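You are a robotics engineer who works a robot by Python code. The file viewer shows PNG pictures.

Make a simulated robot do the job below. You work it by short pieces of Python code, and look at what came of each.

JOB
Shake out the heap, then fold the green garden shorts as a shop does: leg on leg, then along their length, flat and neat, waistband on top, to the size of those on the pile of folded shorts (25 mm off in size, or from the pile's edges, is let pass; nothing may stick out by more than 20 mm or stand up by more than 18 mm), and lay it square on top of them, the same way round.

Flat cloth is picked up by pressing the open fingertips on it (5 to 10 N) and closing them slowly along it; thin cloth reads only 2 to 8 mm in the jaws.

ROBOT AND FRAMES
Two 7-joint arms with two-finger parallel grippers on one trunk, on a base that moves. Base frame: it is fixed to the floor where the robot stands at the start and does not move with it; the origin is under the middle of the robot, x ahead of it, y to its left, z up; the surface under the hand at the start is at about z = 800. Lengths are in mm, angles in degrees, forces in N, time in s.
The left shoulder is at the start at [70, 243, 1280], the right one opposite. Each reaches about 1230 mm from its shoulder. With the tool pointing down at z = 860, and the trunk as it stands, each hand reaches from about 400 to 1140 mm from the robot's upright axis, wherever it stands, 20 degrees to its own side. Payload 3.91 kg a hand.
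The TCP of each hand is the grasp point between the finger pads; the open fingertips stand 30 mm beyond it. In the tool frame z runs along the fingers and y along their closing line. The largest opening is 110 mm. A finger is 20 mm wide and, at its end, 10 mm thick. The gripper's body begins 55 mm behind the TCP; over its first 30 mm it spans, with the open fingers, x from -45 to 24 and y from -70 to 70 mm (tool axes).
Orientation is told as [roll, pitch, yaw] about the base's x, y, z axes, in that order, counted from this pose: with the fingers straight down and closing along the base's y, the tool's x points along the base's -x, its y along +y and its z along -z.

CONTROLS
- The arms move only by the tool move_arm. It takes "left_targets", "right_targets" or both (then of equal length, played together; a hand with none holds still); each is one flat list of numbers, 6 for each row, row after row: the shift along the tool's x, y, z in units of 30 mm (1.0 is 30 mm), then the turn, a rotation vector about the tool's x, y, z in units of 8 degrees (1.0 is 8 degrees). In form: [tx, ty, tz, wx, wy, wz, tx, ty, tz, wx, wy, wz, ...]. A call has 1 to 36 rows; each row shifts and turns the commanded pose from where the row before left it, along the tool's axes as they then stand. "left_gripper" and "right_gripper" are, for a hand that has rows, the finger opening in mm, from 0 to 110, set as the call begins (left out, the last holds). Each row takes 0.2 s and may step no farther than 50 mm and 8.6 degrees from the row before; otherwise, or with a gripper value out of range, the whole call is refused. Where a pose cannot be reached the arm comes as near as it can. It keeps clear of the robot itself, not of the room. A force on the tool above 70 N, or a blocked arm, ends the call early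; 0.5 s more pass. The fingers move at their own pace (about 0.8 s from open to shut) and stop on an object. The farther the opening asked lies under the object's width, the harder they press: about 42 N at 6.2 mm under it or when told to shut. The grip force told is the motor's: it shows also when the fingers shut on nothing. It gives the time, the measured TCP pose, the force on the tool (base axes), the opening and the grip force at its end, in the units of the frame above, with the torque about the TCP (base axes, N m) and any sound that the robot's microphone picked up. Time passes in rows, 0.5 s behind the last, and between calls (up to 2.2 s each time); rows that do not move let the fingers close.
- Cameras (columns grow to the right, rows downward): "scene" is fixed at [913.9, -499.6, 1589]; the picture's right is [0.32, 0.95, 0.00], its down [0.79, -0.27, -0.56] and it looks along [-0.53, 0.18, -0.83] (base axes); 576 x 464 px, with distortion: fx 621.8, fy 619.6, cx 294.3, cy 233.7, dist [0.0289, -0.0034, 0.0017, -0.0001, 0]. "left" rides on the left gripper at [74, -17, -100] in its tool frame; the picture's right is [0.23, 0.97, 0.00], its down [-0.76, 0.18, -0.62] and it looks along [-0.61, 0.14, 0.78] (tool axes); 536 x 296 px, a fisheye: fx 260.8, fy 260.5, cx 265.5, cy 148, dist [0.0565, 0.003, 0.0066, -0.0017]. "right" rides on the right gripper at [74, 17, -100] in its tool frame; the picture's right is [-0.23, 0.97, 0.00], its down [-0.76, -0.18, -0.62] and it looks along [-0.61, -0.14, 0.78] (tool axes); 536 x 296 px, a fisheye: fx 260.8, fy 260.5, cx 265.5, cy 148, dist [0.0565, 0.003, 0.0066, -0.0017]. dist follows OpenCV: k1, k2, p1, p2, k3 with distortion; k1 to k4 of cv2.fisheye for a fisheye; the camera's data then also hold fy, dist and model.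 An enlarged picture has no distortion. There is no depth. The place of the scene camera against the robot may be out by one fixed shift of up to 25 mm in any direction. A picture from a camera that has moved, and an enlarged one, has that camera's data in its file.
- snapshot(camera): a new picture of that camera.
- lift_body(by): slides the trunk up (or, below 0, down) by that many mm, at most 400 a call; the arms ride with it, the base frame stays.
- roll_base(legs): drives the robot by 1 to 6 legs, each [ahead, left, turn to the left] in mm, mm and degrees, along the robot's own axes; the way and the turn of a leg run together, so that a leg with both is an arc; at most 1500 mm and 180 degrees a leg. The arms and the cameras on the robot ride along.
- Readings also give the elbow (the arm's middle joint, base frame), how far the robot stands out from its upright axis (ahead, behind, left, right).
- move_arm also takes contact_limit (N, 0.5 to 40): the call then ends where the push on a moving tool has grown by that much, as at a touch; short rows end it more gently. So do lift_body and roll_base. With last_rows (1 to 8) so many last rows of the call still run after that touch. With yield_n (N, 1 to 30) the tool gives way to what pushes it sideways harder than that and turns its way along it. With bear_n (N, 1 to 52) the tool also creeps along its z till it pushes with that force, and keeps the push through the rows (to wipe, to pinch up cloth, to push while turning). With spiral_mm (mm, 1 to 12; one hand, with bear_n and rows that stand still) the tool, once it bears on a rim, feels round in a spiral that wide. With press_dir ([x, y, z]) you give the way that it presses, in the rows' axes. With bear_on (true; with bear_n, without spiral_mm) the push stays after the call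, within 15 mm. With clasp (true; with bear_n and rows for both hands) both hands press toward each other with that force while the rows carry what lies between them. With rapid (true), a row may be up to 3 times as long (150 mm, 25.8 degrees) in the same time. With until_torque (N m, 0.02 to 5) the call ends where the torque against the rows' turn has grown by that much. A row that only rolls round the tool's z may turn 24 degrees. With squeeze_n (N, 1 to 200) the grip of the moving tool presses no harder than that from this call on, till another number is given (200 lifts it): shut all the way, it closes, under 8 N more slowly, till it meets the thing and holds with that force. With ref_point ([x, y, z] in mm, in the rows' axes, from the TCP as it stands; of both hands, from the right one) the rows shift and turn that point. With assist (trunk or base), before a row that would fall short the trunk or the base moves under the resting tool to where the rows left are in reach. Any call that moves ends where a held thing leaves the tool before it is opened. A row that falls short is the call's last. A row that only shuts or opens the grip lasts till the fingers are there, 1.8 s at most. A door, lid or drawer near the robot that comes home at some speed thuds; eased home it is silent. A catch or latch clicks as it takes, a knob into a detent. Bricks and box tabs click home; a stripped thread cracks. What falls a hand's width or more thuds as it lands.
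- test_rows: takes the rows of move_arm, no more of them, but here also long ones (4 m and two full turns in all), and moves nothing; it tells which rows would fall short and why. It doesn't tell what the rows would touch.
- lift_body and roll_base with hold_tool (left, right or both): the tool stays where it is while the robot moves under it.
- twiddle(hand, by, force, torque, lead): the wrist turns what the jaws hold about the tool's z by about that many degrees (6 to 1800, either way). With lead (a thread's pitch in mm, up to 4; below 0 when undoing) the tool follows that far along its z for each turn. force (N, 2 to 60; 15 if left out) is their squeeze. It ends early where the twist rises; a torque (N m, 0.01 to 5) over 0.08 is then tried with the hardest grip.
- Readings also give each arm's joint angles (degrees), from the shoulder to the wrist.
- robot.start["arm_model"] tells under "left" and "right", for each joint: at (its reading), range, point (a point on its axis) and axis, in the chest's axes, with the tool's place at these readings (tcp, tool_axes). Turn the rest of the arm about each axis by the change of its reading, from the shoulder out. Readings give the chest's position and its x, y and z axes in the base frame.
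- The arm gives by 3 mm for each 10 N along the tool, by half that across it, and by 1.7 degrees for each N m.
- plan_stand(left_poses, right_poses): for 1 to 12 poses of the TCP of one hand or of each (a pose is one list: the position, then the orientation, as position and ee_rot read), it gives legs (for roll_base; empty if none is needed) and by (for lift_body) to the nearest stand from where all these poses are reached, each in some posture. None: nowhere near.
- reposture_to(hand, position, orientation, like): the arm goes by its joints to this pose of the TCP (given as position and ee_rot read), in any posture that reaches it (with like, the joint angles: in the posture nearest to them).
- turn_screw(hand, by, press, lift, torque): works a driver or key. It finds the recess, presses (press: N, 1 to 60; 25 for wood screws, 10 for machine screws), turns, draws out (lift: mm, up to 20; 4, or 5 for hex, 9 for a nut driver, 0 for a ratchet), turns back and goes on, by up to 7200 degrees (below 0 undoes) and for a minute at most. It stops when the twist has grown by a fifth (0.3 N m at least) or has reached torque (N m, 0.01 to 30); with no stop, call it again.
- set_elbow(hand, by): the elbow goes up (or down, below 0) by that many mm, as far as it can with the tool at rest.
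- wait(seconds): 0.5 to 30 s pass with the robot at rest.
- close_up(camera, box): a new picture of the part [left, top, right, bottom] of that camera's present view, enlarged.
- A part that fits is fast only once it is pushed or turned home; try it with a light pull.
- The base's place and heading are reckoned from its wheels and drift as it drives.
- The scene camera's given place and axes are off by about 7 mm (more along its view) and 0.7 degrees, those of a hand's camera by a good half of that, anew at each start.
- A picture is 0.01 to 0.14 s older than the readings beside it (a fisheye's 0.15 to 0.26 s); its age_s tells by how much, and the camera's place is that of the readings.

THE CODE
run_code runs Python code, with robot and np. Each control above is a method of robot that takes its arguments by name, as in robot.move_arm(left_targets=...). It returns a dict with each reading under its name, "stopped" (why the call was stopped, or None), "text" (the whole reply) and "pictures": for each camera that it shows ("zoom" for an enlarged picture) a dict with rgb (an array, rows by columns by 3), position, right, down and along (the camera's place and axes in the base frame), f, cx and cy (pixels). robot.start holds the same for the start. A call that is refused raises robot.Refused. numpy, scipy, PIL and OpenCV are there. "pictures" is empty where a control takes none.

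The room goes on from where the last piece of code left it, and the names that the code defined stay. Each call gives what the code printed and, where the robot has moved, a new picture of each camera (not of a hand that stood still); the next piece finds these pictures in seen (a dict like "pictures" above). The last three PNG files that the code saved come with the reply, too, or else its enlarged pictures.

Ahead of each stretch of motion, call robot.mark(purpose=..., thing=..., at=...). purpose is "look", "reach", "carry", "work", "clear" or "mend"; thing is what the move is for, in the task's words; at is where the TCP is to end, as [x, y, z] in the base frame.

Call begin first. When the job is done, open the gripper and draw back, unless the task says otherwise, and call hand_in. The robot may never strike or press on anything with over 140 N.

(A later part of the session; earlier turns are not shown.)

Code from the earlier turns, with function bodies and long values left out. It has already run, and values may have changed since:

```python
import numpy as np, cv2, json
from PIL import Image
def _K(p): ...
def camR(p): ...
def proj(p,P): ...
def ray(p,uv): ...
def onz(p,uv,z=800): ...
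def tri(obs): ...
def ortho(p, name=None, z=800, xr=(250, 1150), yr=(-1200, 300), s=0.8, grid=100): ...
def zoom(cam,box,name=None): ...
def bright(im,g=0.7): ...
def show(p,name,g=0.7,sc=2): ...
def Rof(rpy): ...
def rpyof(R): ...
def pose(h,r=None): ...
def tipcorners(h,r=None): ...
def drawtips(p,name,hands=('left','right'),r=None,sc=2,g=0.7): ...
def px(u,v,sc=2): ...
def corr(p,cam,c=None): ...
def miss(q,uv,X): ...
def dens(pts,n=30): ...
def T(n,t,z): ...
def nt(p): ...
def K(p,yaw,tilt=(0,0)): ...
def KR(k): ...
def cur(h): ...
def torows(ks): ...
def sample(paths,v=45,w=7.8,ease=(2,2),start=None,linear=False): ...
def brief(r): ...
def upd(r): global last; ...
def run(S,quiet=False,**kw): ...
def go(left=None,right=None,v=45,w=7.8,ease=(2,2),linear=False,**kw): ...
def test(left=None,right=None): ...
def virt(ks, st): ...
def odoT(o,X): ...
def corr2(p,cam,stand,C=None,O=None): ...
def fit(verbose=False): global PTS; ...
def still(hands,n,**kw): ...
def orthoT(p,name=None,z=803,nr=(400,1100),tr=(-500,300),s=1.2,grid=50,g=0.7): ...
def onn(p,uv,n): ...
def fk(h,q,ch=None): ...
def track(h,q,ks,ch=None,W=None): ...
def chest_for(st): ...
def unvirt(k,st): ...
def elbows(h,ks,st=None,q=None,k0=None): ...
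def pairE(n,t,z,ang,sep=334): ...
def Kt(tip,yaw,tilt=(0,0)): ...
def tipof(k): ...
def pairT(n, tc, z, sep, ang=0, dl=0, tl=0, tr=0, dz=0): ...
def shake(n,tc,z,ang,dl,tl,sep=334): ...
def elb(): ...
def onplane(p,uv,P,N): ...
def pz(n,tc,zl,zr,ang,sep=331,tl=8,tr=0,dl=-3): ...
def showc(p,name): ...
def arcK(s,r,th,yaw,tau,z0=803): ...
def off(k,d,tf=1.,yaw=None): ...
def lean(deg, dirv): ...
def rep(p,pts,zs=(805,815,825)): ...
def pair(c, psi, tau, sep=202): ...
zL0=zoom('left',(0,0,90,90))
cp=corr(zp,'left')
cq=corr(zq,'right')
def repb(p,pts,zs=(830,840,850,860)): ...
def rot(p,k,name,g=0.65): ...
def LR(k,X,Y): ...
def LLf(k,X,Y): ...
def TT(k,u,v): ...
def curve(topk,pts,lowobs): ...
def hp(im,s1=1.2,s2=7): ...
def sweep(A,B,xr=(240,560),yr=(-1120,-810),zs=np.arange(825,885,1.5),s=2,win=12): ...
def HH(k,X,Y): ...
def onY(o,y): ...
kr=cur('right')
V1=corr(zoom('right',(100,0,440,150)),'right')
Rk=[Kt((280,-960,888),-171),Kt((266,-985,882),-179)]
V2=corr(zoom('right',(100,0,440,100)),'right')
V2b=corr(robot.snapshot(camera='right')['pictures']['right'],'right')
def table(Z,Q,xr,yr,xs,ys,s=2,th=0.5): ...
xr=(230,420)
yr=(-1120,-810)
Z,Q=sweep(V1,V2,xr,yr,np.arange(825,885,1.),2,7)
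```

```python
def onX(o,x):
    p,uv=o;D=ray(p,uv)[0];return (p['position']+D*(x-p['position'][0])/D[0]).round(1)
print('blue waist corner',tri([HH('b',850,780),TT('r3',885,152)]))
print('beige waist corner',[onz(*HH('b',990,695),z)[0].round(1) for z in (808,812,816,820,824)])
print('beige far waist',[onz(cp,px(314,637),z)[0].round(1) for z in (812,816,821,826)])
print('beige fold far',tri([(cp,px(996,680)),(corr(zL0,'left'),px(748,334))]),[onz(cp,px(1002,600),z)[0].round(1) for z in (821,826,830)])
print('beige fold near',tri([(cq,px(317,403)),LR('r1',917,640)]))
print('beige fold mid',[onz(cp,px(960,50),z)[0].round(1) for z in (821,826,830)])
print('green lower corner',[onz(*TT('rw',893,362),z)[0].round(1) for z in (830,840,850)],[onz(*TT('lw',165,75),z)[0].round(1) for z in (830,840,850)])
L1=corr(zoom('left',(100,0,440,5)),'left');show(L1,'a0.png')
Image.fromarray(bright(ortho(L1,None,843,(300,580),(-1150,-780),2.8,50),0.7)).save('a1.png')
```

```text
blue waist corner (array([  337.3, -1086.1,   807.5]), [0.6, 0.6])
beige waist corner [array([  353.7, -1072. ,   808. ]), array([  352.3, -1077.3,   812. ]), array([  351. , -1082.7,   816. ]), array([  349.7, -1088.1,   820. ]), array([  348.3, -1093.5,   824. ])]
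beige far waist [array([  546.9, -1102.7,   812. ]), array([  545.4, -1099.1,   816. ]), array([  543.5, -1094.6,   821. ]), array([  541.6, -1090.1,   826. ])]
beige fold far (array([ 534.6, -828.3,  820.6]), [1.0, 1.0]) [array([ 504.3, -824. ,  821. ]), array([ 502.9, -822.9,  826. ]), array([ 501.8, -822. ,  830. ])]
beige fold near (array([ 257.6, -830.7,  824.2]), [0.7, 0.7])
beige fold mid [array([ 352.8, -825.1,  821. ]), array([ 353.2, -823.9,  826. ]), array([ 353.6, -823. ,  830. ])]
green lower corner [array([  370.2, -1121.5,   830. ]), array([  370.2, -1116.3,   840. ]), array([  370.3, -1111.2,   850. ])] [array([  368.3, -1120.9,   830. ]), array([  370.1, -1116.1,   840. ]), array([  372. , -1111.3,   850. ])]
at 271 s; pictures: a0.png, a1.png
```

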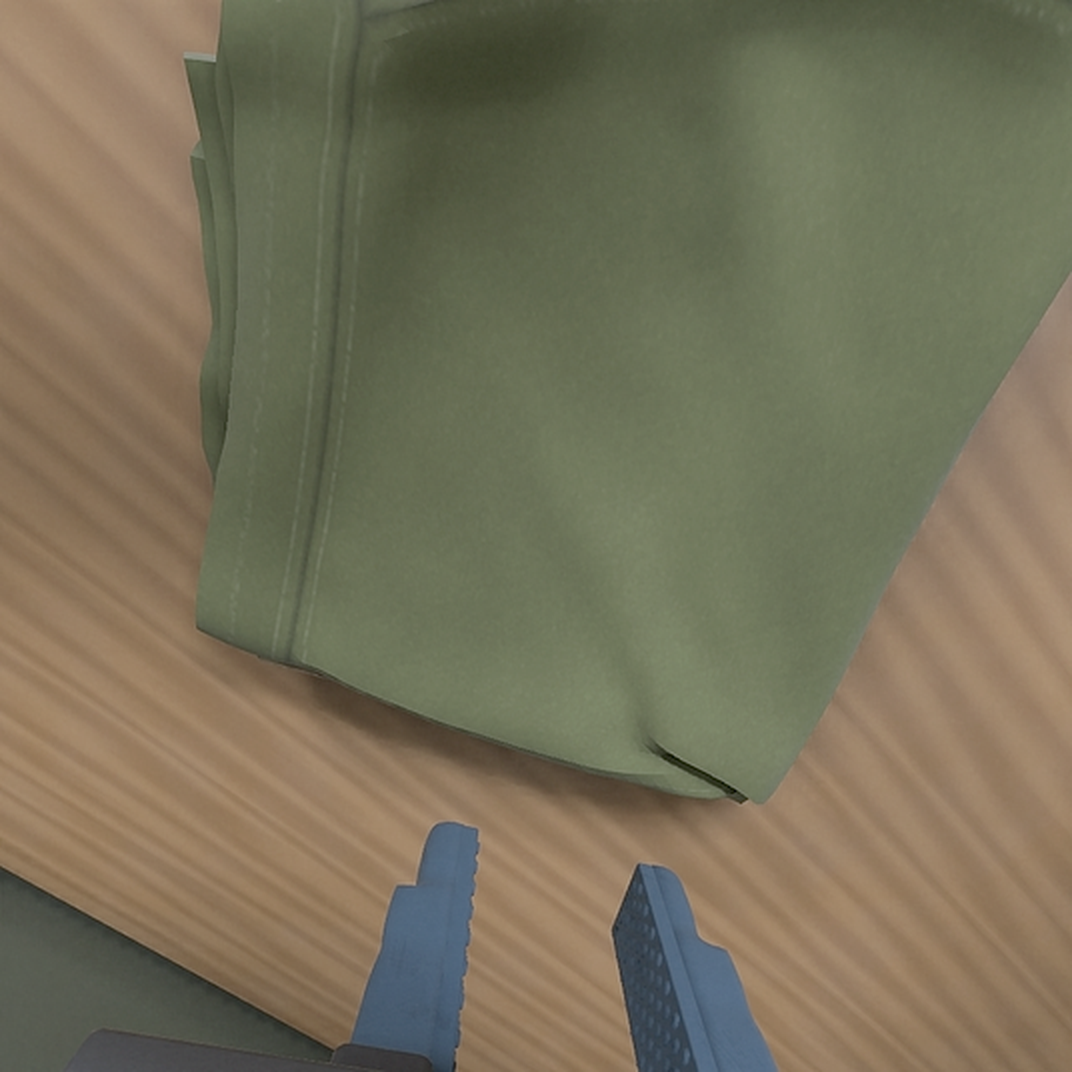

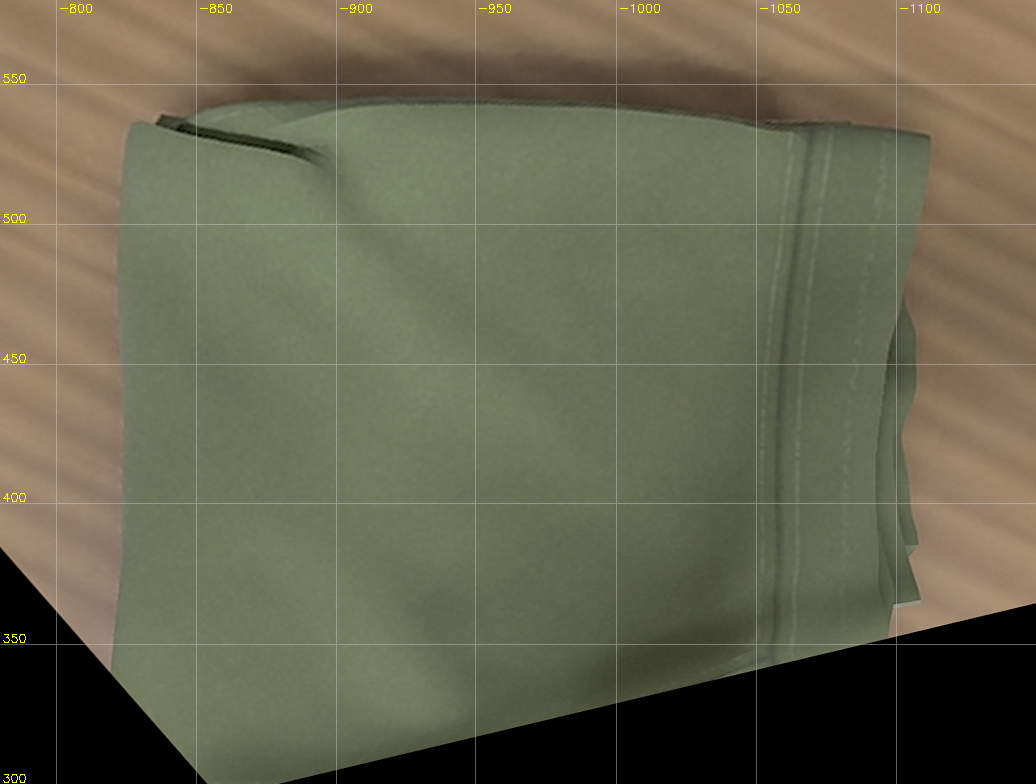

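```python
Lp=[Kt((498,-1010,965),45),Kt((482,-1066,890),86),Kt((480,-1070,846),90)]
Rk=[Kt((268,-986,868),-179)]
r=test(left=Lp)
if 'every row' in r['text']:
    robot.mark(purpose='reach',thing='hold the waistband of the folded green shorts',at=[float(v) for v in Lp[-1][:3]])
    go(left=Lp[:2],v=35,w=7.8,left_gripper=84,ease=(2,1))
    L2=corr(zoom('left',(100,0,440,100)),'left');show(L2,'a0.png',g=0.65)
    L2b=corr(robot.snapshot(camera='left')['pictures']['left'],'left');show(L2b,'a1.png')
```

```text
every row is in reach
rows 13
t 274.2 stopped: None
  left [481.6, -1065.8, 919.5] [0.0, 0.1, 85.7] F [0.3, 0.4, -0.2] w 84.0 grip 0.1 q [89.7, 1.9, -107.4, 77.6, -87.0, 72.5, -7.1] elb [409.0, -584.0, 1263.0]
  right [267.0, -984.9, 911.6] [-0.2, 0.0, -178.6] F [-0.2, -0.2, -0.3] w 50.5 grip 0.1 q [101.5, 49.0, -126.0, 130.5, -103.2, 64.4, 69.0] elb [71.0, -1388.0, 1331.0]
   ["left joints allow a turn about the tool's z of: [160.0, -180.0]", 'stops so far: 1']
at 274 s; pictures: scene, left, a0.png, a1.png
```

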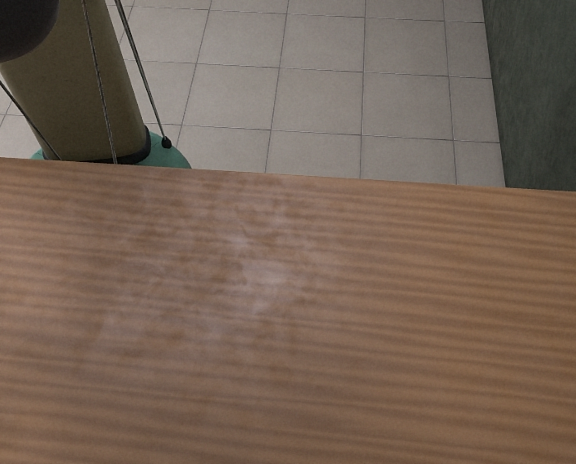

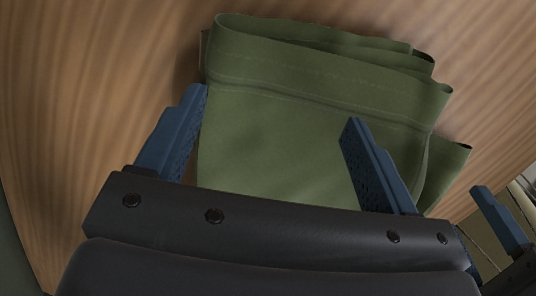

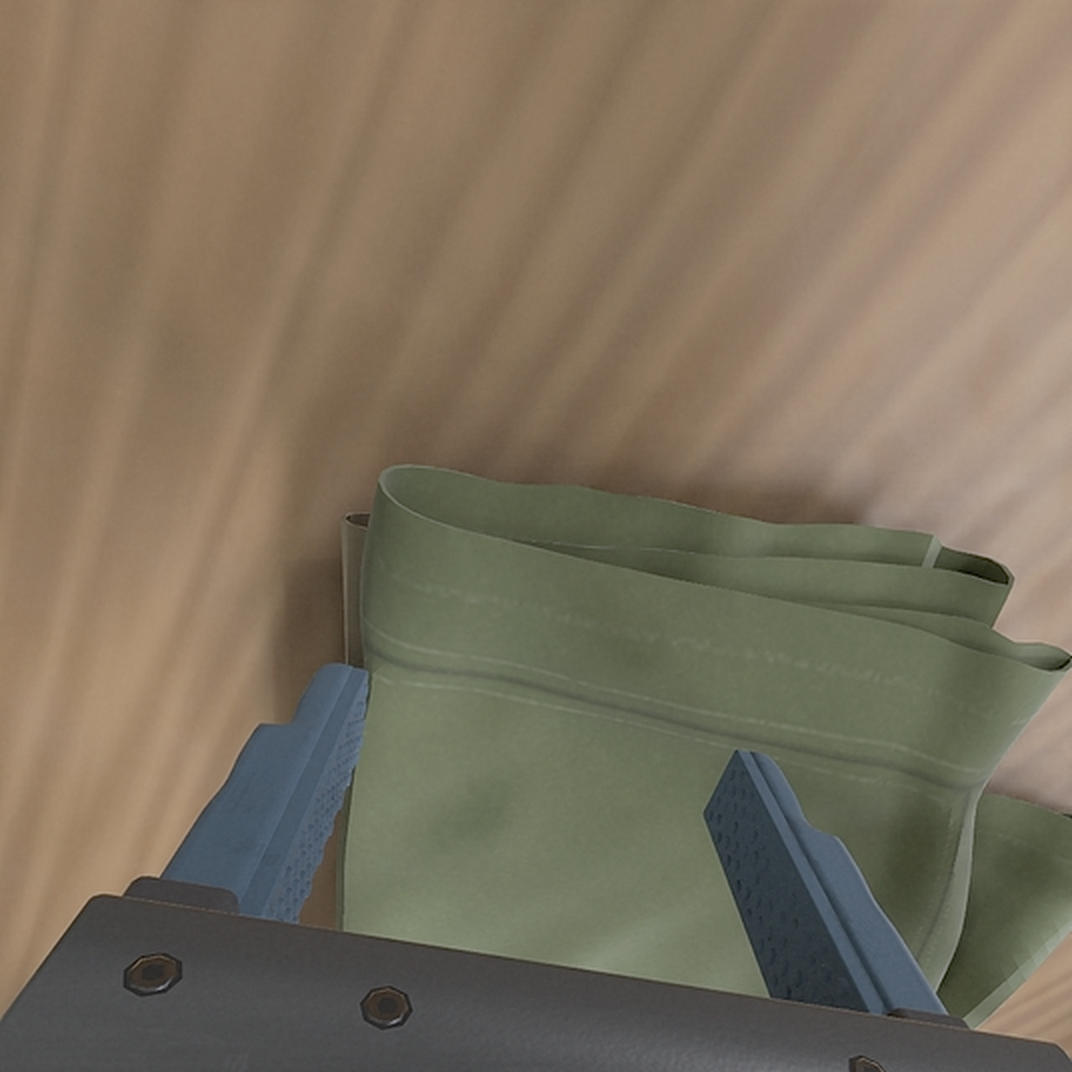

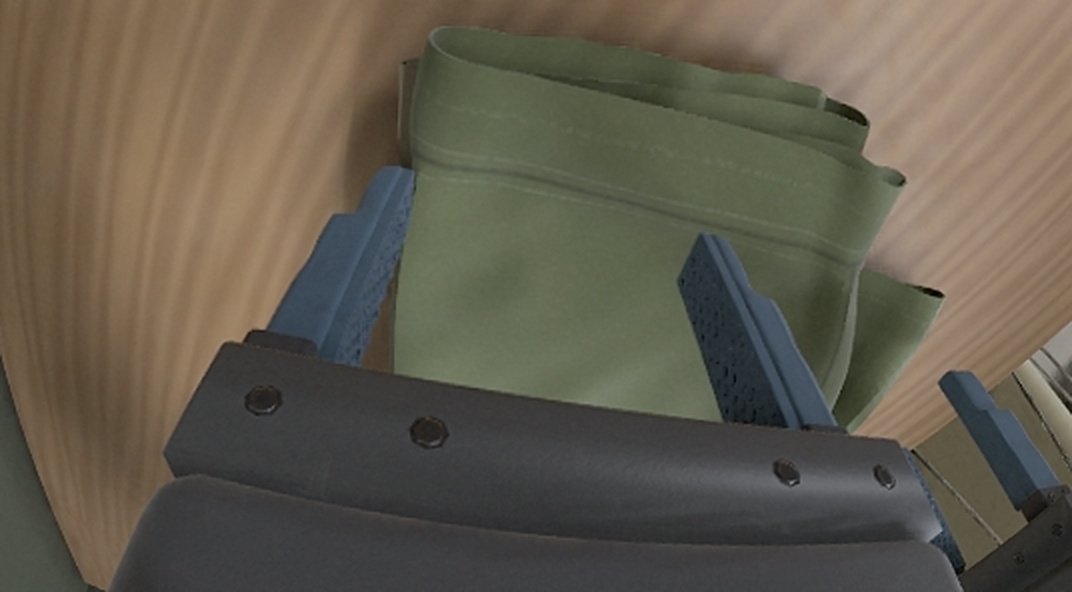

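```python
print('pile far waist',[onz(L2,px(345,517),z)[0].round(1) for z in (822,826,830)])
print('lower corner',tri([(L2,px(1012,578)),(L1,px(184,56))]))
print('lower notch',tri([(L2,px(936,537)),(L1,px(191,156))]))
print('far corner',tri([(L2,px(378,482)),(L1,px(197,628))]))
print('seam far',tri([(L2,px(366,650)),(L1,px(291,660))]))
xr=(330,560);yr=(-1120,-810)
Z,Q=sweep(L1,L2,xr,yr,np.arange(825,885,1.),2,8);table(Z,Q,xr,yr,range(540,340,-15),range(-930,-1115,-15),th=0.4)
```

```text
pile far waist [array([  542.3, -1090. ,   822. ]), array([  541.4, -1091. ,   826. ]), array([  540.6, -1092.1,   830. ])]
lower corner (array([  366. , -1107.6,   844.9]), [0.1, 0.1])
lower notch (array([  384.1, -1111.9,   833.6]), [0.3, 0.3])
far corner (array([  528.1, -1106.7,   853.5]), [0.0, 0.0])
seam far (array([  530.7, -1065.1,   851.7]), [0.1, 0.1])
      930  945  960  975  990 1005 1020 1035 1050 1065 1080 1095 1110
540      .    .  854  861  860  861  863    .    .  843  848  846  877
525      .    .    .  856  863  861  862  854    .  855  851  858  857
510      .    .    .  852    .    .    .  877  852  854  831  840  842
495      .    .    .  850    .    .  850    .  850  851  829  838  835
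480      .    .    .  850  849  850  850  847  849  851  857  835  828
465      .    .  849  850  850  849    .  845  848  851  856  851  825
450      .    .    .  849  850  849  847  845  849  827  854  848  828
435      .    .  850  850  850  849  847    .  851  853  852  846    .
420      .    .  849  850  850    .    .    .    .  853  850  852    .
405      .    .  849  849  863    .    .    .  853  854  851  854    .
390      .    .    .    .    .    .    .    .  855  854  851  841  832
375      .    .  868    .    .  859    .  858  855  854  852  849  864
360      .  841    .    .    .    .  882  853  858  858  856    .    .
345      .    .    .    .  842  854  854  844    .    .    .    .    .
at 274 s; pictures: none, as the robot has not moved
```

```python
Lp=[Kt((482,-1071,860),90),Kt((482,-1072,840),90)]
Rk=[Kt((269,-986,862),-179),Kt((269,-986,840),-179)]
robot.mark(purpose='work',thing='hold the waistband and press the legs\' edge of the folded green shorts',at=[float(v) for v in Rk[-1][:3]])
go(left=Lp,right=Rk,v=12,ease=(1,1),right_gripper=40)
still(['left'],4,bear_n=10,bear_on=True)
still(['right'],3,bear_n=5)
kr=cur('right');print(tipof(kr))
show(robot.snapshot(camera='right')['pictures']['right'],'a0.png')
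robot.mark(purpose='work',thing='draw the legs\' edge of the folded green shorts outward',at=[float(v) for v in kr[:3]+[-14,9,0]])
go(right=[off(kr,np.array([-14,9,0.]))],v=3.5,ease=(1,1),bear_n=5)
show(robot.snapshot(camera='right')['pictures']['right'],'a1.png')
show(robot.snapshot(camera='left')['pictures']['left'],'a2.png')
```

```text
rows 6
t 276.2 stopped: None
  left [482.9, -1072.0, 870.5] [0.1, -0.1, 90.1] F [0.2, 0.0, 0.9] w 84.0 grip 0.0 q [86.4, 0.2, -109.1, 74.1, -88.7, 70.4, -3.7] elb [404.0, -599.0, 1234.0]
  right [268.5, -986.6, 870.5] [0.2, 0.2, -179.1] F [-0.3, -0.3, 0.9] w 40.5 grip 0.1 q [94.8, 49.1, -123.8, 128.2, -108.2, 64.9, 69.9] elb [74.0, -1388.0, 1291.0]
   ["left joints allow a turn about the tool's z of: [160.0, -180.0]", "right joints allow a turn about the tool's z of: [110.0, -240.0]", 'stops so far: 1']
t 277.4 stopped: None
  left [482.9, -1072.1, 867.5] [0.3, 0.0, 90.1] F [0.2, 1.3, 11.8] w 84.0 grip 0.0 q [86.1, 0.1, -109.0, 73.7, -88.6, 70.3, -4.1] elb [403.0, -599.0, 1231.0]
  right [268.4, -986.5, 870.6] [0.3, 0.3, -179.1] F [-0.3, -0.2, 0.5] w 40.5 grip 0.1 q [94.7, 49.1, -123.8, 128.2, -108.2, 64.9, 69.8] elb [74.0, -1388.0, 1291.0]
   ["left joints allow a turn about the tool's z of: [160.0, -180.0]", 'stops so far: 1']
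t 278.3 stopped: None
  left [483.0, -1072.1, 867.6] [0.4, -0.1, 90.1] F [0.2, 1.1, 10.3] w 84.0 grip 0.1 q [86.0, 0.1, -109.0, 73.6, -88.5, 70.4, -4.2] elb [403.0, -600.0, 1231.0]
  right [268.7, -986.1, 868.0] [0.2, 0.3, -179.1] F [-0.2, -1.4, 3.8] w 40.2 grip 0.1 q [94.5, 49.0, -123.8, 128.0, -108.4, 64.8, 69.8] elb [75.0, -1388.0, 1289.0]
   ["right joints allow a turn about the tool's z of: [110.0, -240.0]", 'stops so far: 1']
[ 268.85870344 -986.20223935  838.000594  ]
rows 6
t 280.0 stopped: None
  left [483.0, -1072.2, 867.7] [0.4, -0.1, 90.1] F [0.0, 1.1, 9.8] w 84.0 grip 0.0 q [86.1, 0.1, -109.0, 73.6, -88.5, 70.4, -4.2] elb [403.0, -600.0, 1231.0]
  right [254.4, -977.4, 865.7] [0.3, 0.4, -179.2] F [1.4, -1.2, 2.8] w 40.2 grip 0.1 q [93.7, 48.9, -123.7, 129.6, -110.1, 65.2, 72.2] elb [76.0, -1387.0, 1284.0]
   ["right joints allow a turn about the tool's z of: [100.0, -250.0]", 'stops so far: 1']
at 280 s; pictures: scene, right, left, a0.png, a1.png, a2.png
```

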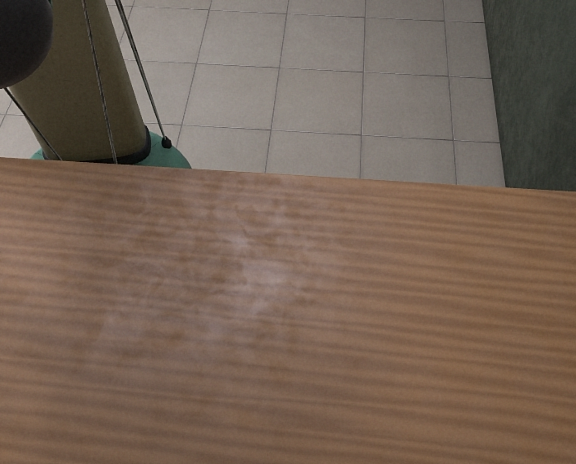

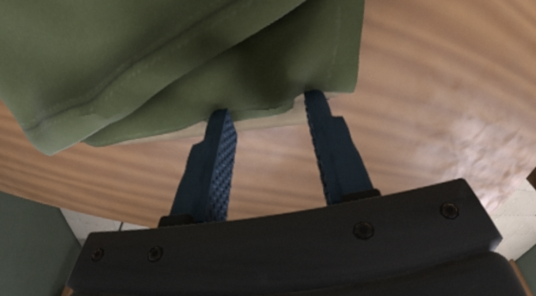

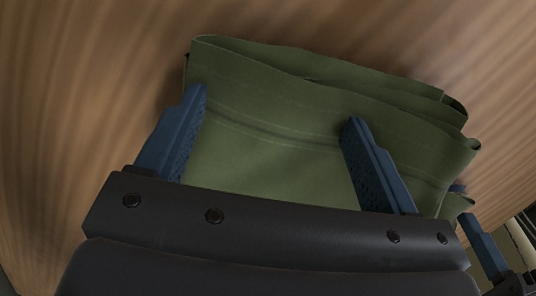

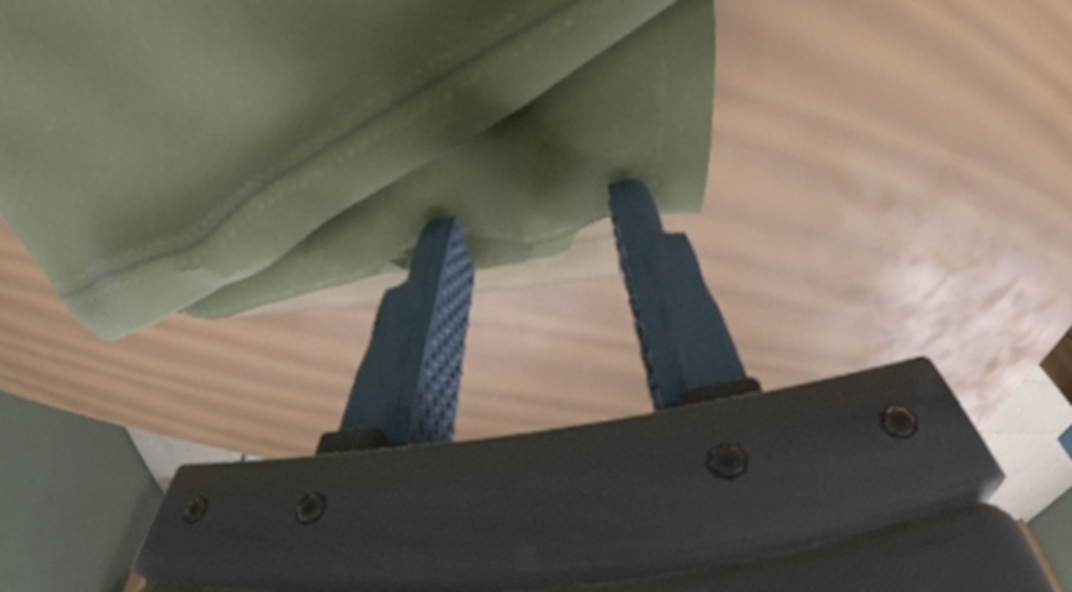

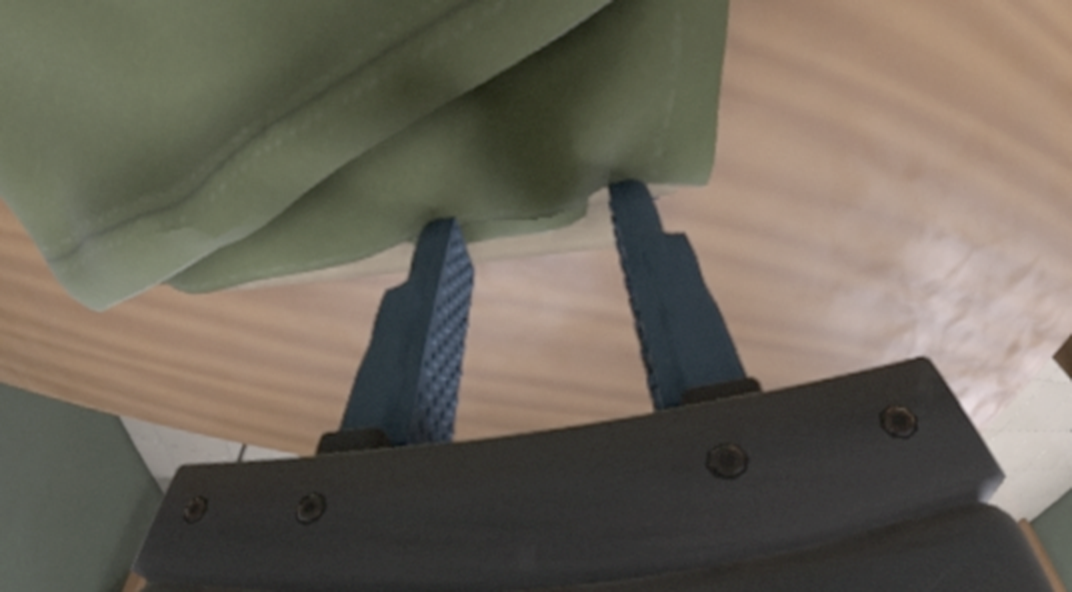

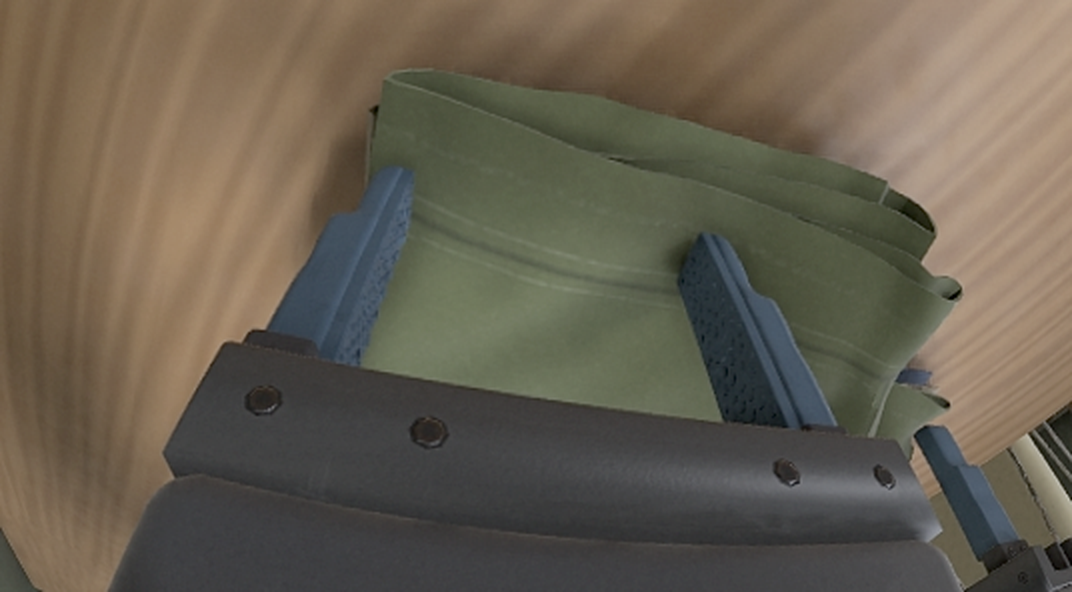

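```python
V3=corr(zoom('right',(80,0,380,160)),'right');show(V3,'a0.png',g=0.6)
Image.fromarray(bright(np.vstack([ortho(V2b,None,838,(215,370),(-1100,-800),3.5,25),ortho(corr(seen['right'],'right'),None,838,(215,370),(-1100,-800),3.5,25)]),0.6)).save('a1.png')
```

```text
at 280 s; pictures: a0.png, a1.png
```

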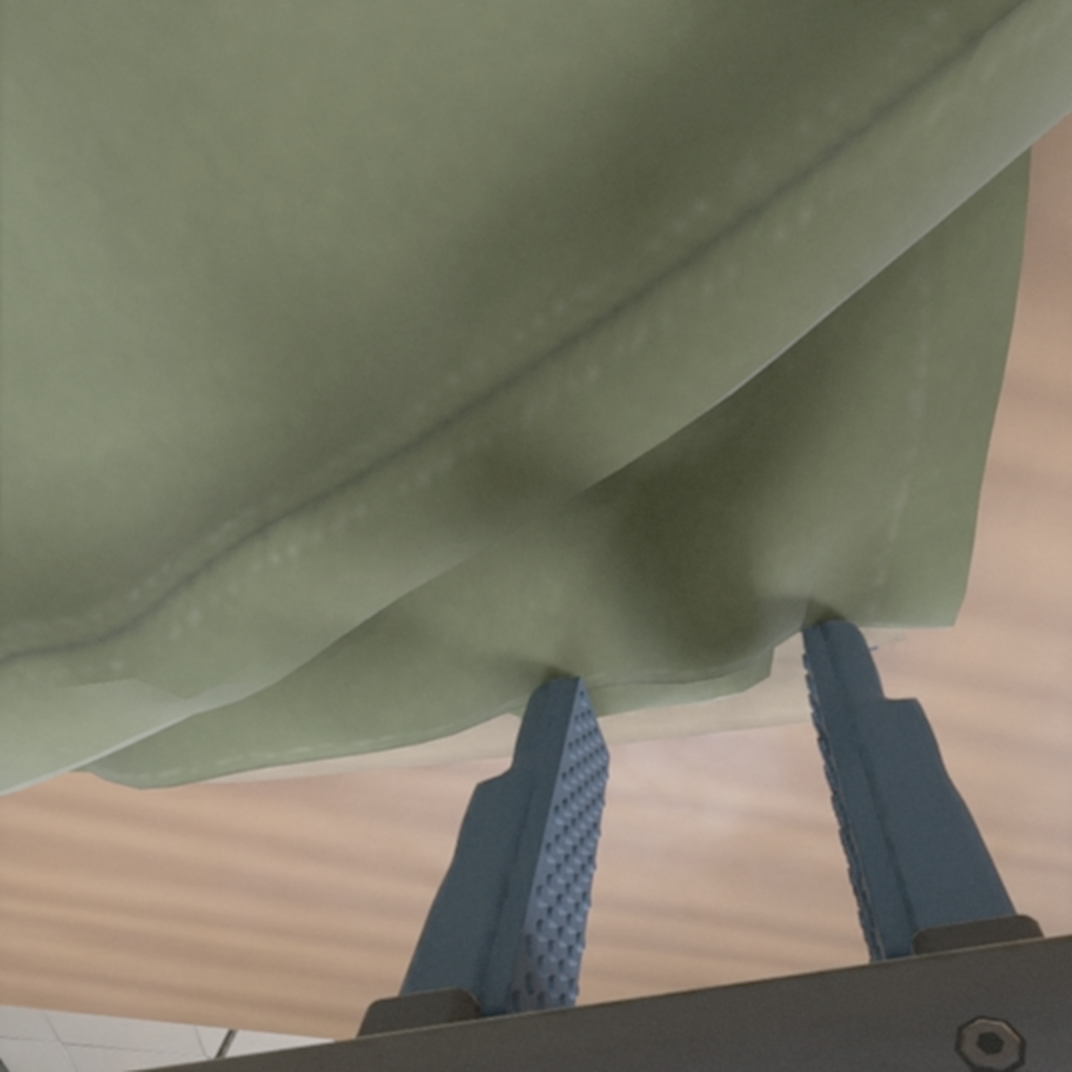

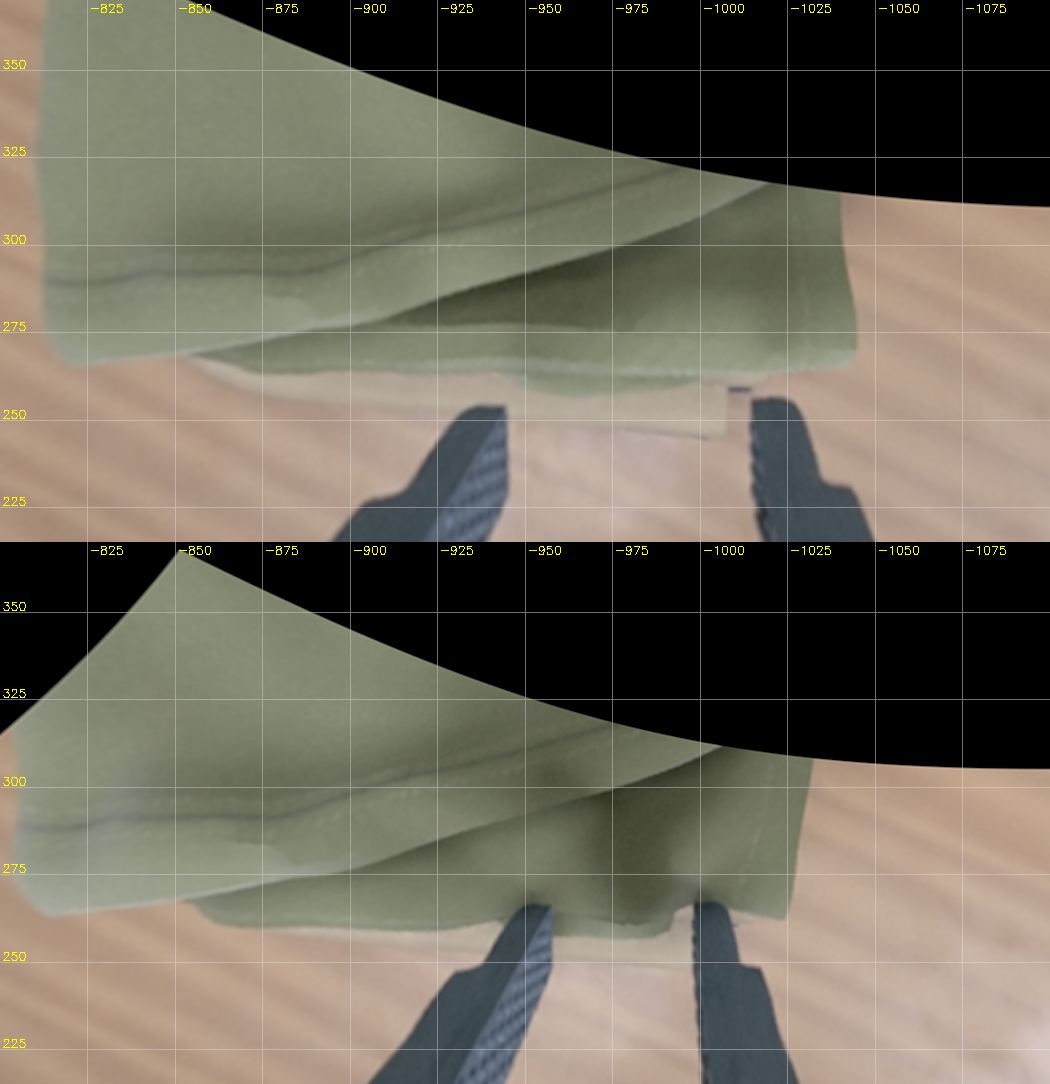

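```python
still(['right'],4,bear_n=15)
Rk=[Kt((256,-978,858),-179),Kt((272,-981,864),-179),Kt((280,-983,856),-179),Kt((280,-983,839),-179)]
robot.mark(purpose='work',thing='draw the legs\' edge of the folded green shorts outward',at=[266.,-964.,867.])
go(right=Rk,v=11,ease=(1,1),right_gripper=36)
still(['right'],3,bear_n=7)
kr=cur('right');print(tipof(kr))
A0=corr(robot.snapshot(camera='right')['pictures']['right'],'right')
go(right=[off(kr,np.array([-14,18,0.]))],v=3.5,ease=(1,1),bear_n=7)
A1=corr(robot.snapshot(camera='right')['pictures']['right'],'right')
show(A1,'a0.png',g=0.6)
Image.fromarray(bright(np.vstack([ortho(A0,None,838,(215,370),(-1100,-800),3.5,25),ortho(A1,None,838,(215,370),(-1100,-800),3.5,25)]),0.6)).save('a1.png')
```

```text
t 281.2 stopped: None
  left [482.9, -1072.1, 867.7] [0.3, -0.1, 90.1] F [0.8, 0.7, 9.3] w 84.0 grip 0.1 q [86.0, 0.1, -109.0, 73.5, -88.5, 70.4, -4.3] elb [403.0, -600.0, 1230.0]
  right [254.7, -977.7, 864.4] [-0.2, 0.4, -179.3] F [-1.1, -2.0, 14.9] w 40.2 grip 0.0 q [93.4, 49.1, -123.6, 129.4, -109.9, 64.8, 71.8] elb [75.0, -1388.0, 1282.0]
   ["right joints allow a turn about the tool's z of: [100.0, -250.0]", 'stops so far: 1']
rows 8
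t 283.1 stopped: None
  left [482.9, -1072.1, 867.7] [0.3, -0.1, 90.1] F [0.7, 0.2, 8.8] w 84.0 grip 0.0 q [86.1, 0.1, -109.0, 73.7, -88.5, 70.5, -4.2] elb [403.0, -600.0, 1230.0]
  right [280.1, -982.8, 866.2] [0.2, -0.5, -178.8] F [-0.8, -1.0, 4.4] w 36.2 grip 0.1 q [94.0, 48.0, -122.8, 126.4, -106.7, 65.1, 68.3] elb [83.0, -1383.0, 1286.0]
   ["right joints allow a turn about the tool's z of: [110.0, -240.0]", 'stops so far: 1']
t 283.9 stopped: None
  left [483.0, -1072.2, 867.7] [0.4, -0.1, 90.1] F [0.1, 0.7, 9.7] w 84.0 grip 0.0 q [86.1, 0.1, -109.0, 73.6, -88.5, 70.5, -4.2] elb [403.0, -600.0, 1230.0]
  right [280.2, -982.8, 866.0] [0.1, -0.5, -178.7] F [-1.5, -1.5, 6.3] w 36.2 grip 0.1 q [94.0, 48.0, -122.8, 126.3, -106.7, 65.1, 68.2] elb [83.0, -1383.0, 1285.0]
   ["right joints allow a turn about the tool's z of: [110.0, -240.0]", 'stops so far: 1']
[ 279.93945962 -982.85828582  836.001188  ]
rows 8
t 285.8 stopped: None
  left [483.0, -1072.2, 867.6] [0.4, -0.1, 90.0] F [0.0, 0.9, 9.9] w 84.0 grip 0.0 q [86.1, 0.1, -109.0, 73.7, -88.5, 70.5, -4.2] elb [403.0, -599.0, 1230.0]
  right [267.5, -965.9, 865.7] [0.2, 0.1, -179.1] F [2.7, -4.6, 7.3] w 35.9 grip 0.0 q [93.1, 47.1, -122.3, 128.2, -108.7, 65.7, 72.0] elb [90.0, -1378.0, 1280.0]
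   ["right joints allow a turn about the tool's z of: [100.0, -250.0]", 'stops so far: 1']
at 286 s; pictures: scene, right, a0.png, a1.png
```

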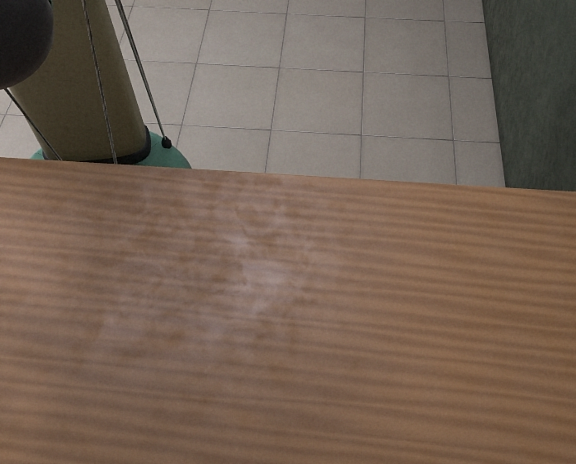

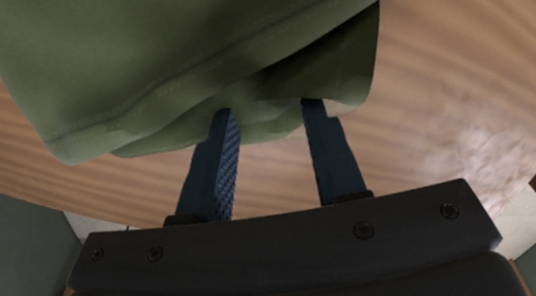

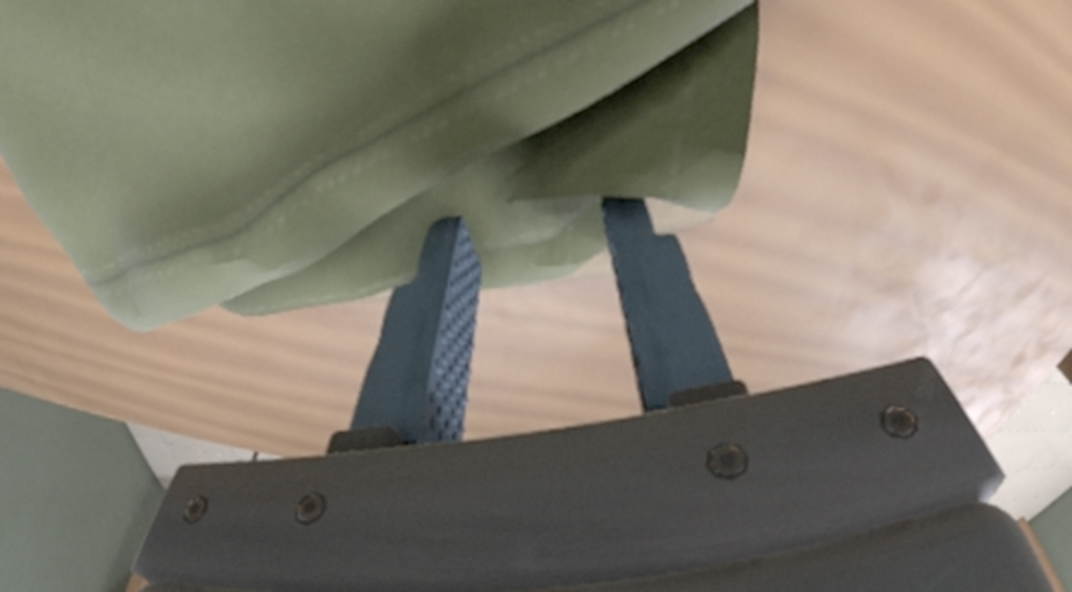

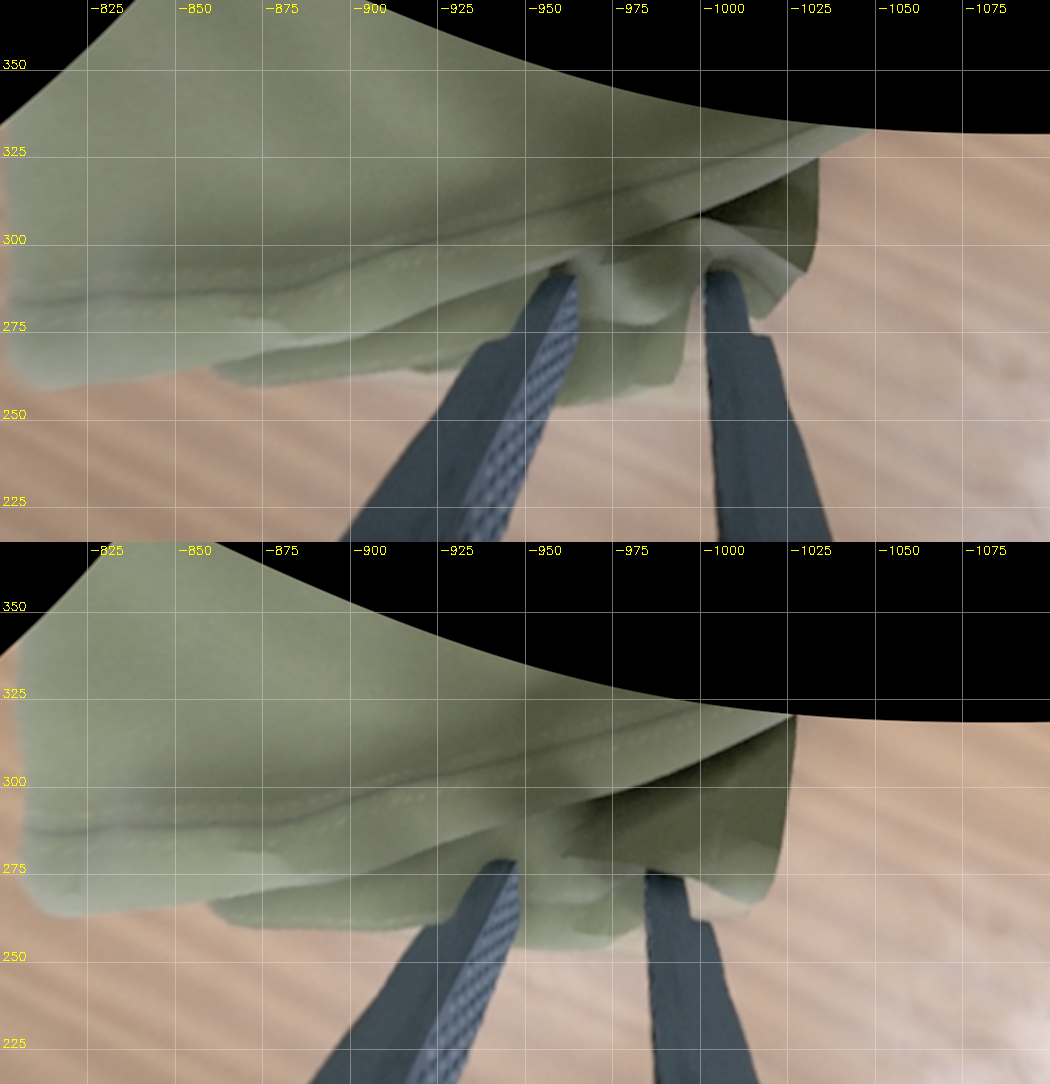

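```python
kr=cur('right')
robot.mark(purpose='mend',thing='edge of the upper leg of the folded green shorts',at=[float(v) for v in kr[:3]+[-6,0,62]])
go(right=[off(kr,np.array([-1,0,12.])),off(kr,np.array([-8,0,35.])),off(kr,np.array([-8,0,66.]))],v=12,ease=(1,1))
V4=corr(zoom('right',(100,0,400,120)),'right');show(V4,'a0.png',g=0.6)
V4b=corr(robot.snapshot(camera='right')['pictures']['right'],'right')
Image.fromarray(bright(ortho(V4,None,840,(215,400),(-1100,-800),3.5,25),0.6)).save('a1.png')
L3=corr(zoom('left',(400,110,536,250)),'left');show(L3,'a2.png',g=0.6)
```

```text
rows 7
t 287.8 stopped: None
  left [483.0, -1072.2, 867.6] [0.4, -0.1, 90.0] F [-0.5, 0.7, 9.7] w 84.0 grip 0.0 q [86.1, 0.1, -109.0, 73.6, -88.5, 70.4, -4.2] elb [403.0, -600.0, 1231.0]
  right [257.5, -964.6, 929.0] [0.2, -0.2, -178.9] F [0.0, -0.4, 0.1] w 36.2 grip 0.0 q [97.9, 49.2, -120.1, 132.2, -103.2, 69.2, 71.3] elb [73.0, -1388.0, 1313.0]
   ["right joints allow a turn about the tool's z of: [100.0, -240.0]", 'stops so far: 1']
at 288 s; pictures: scene, right, a0.png, a1.png, a2.png
```

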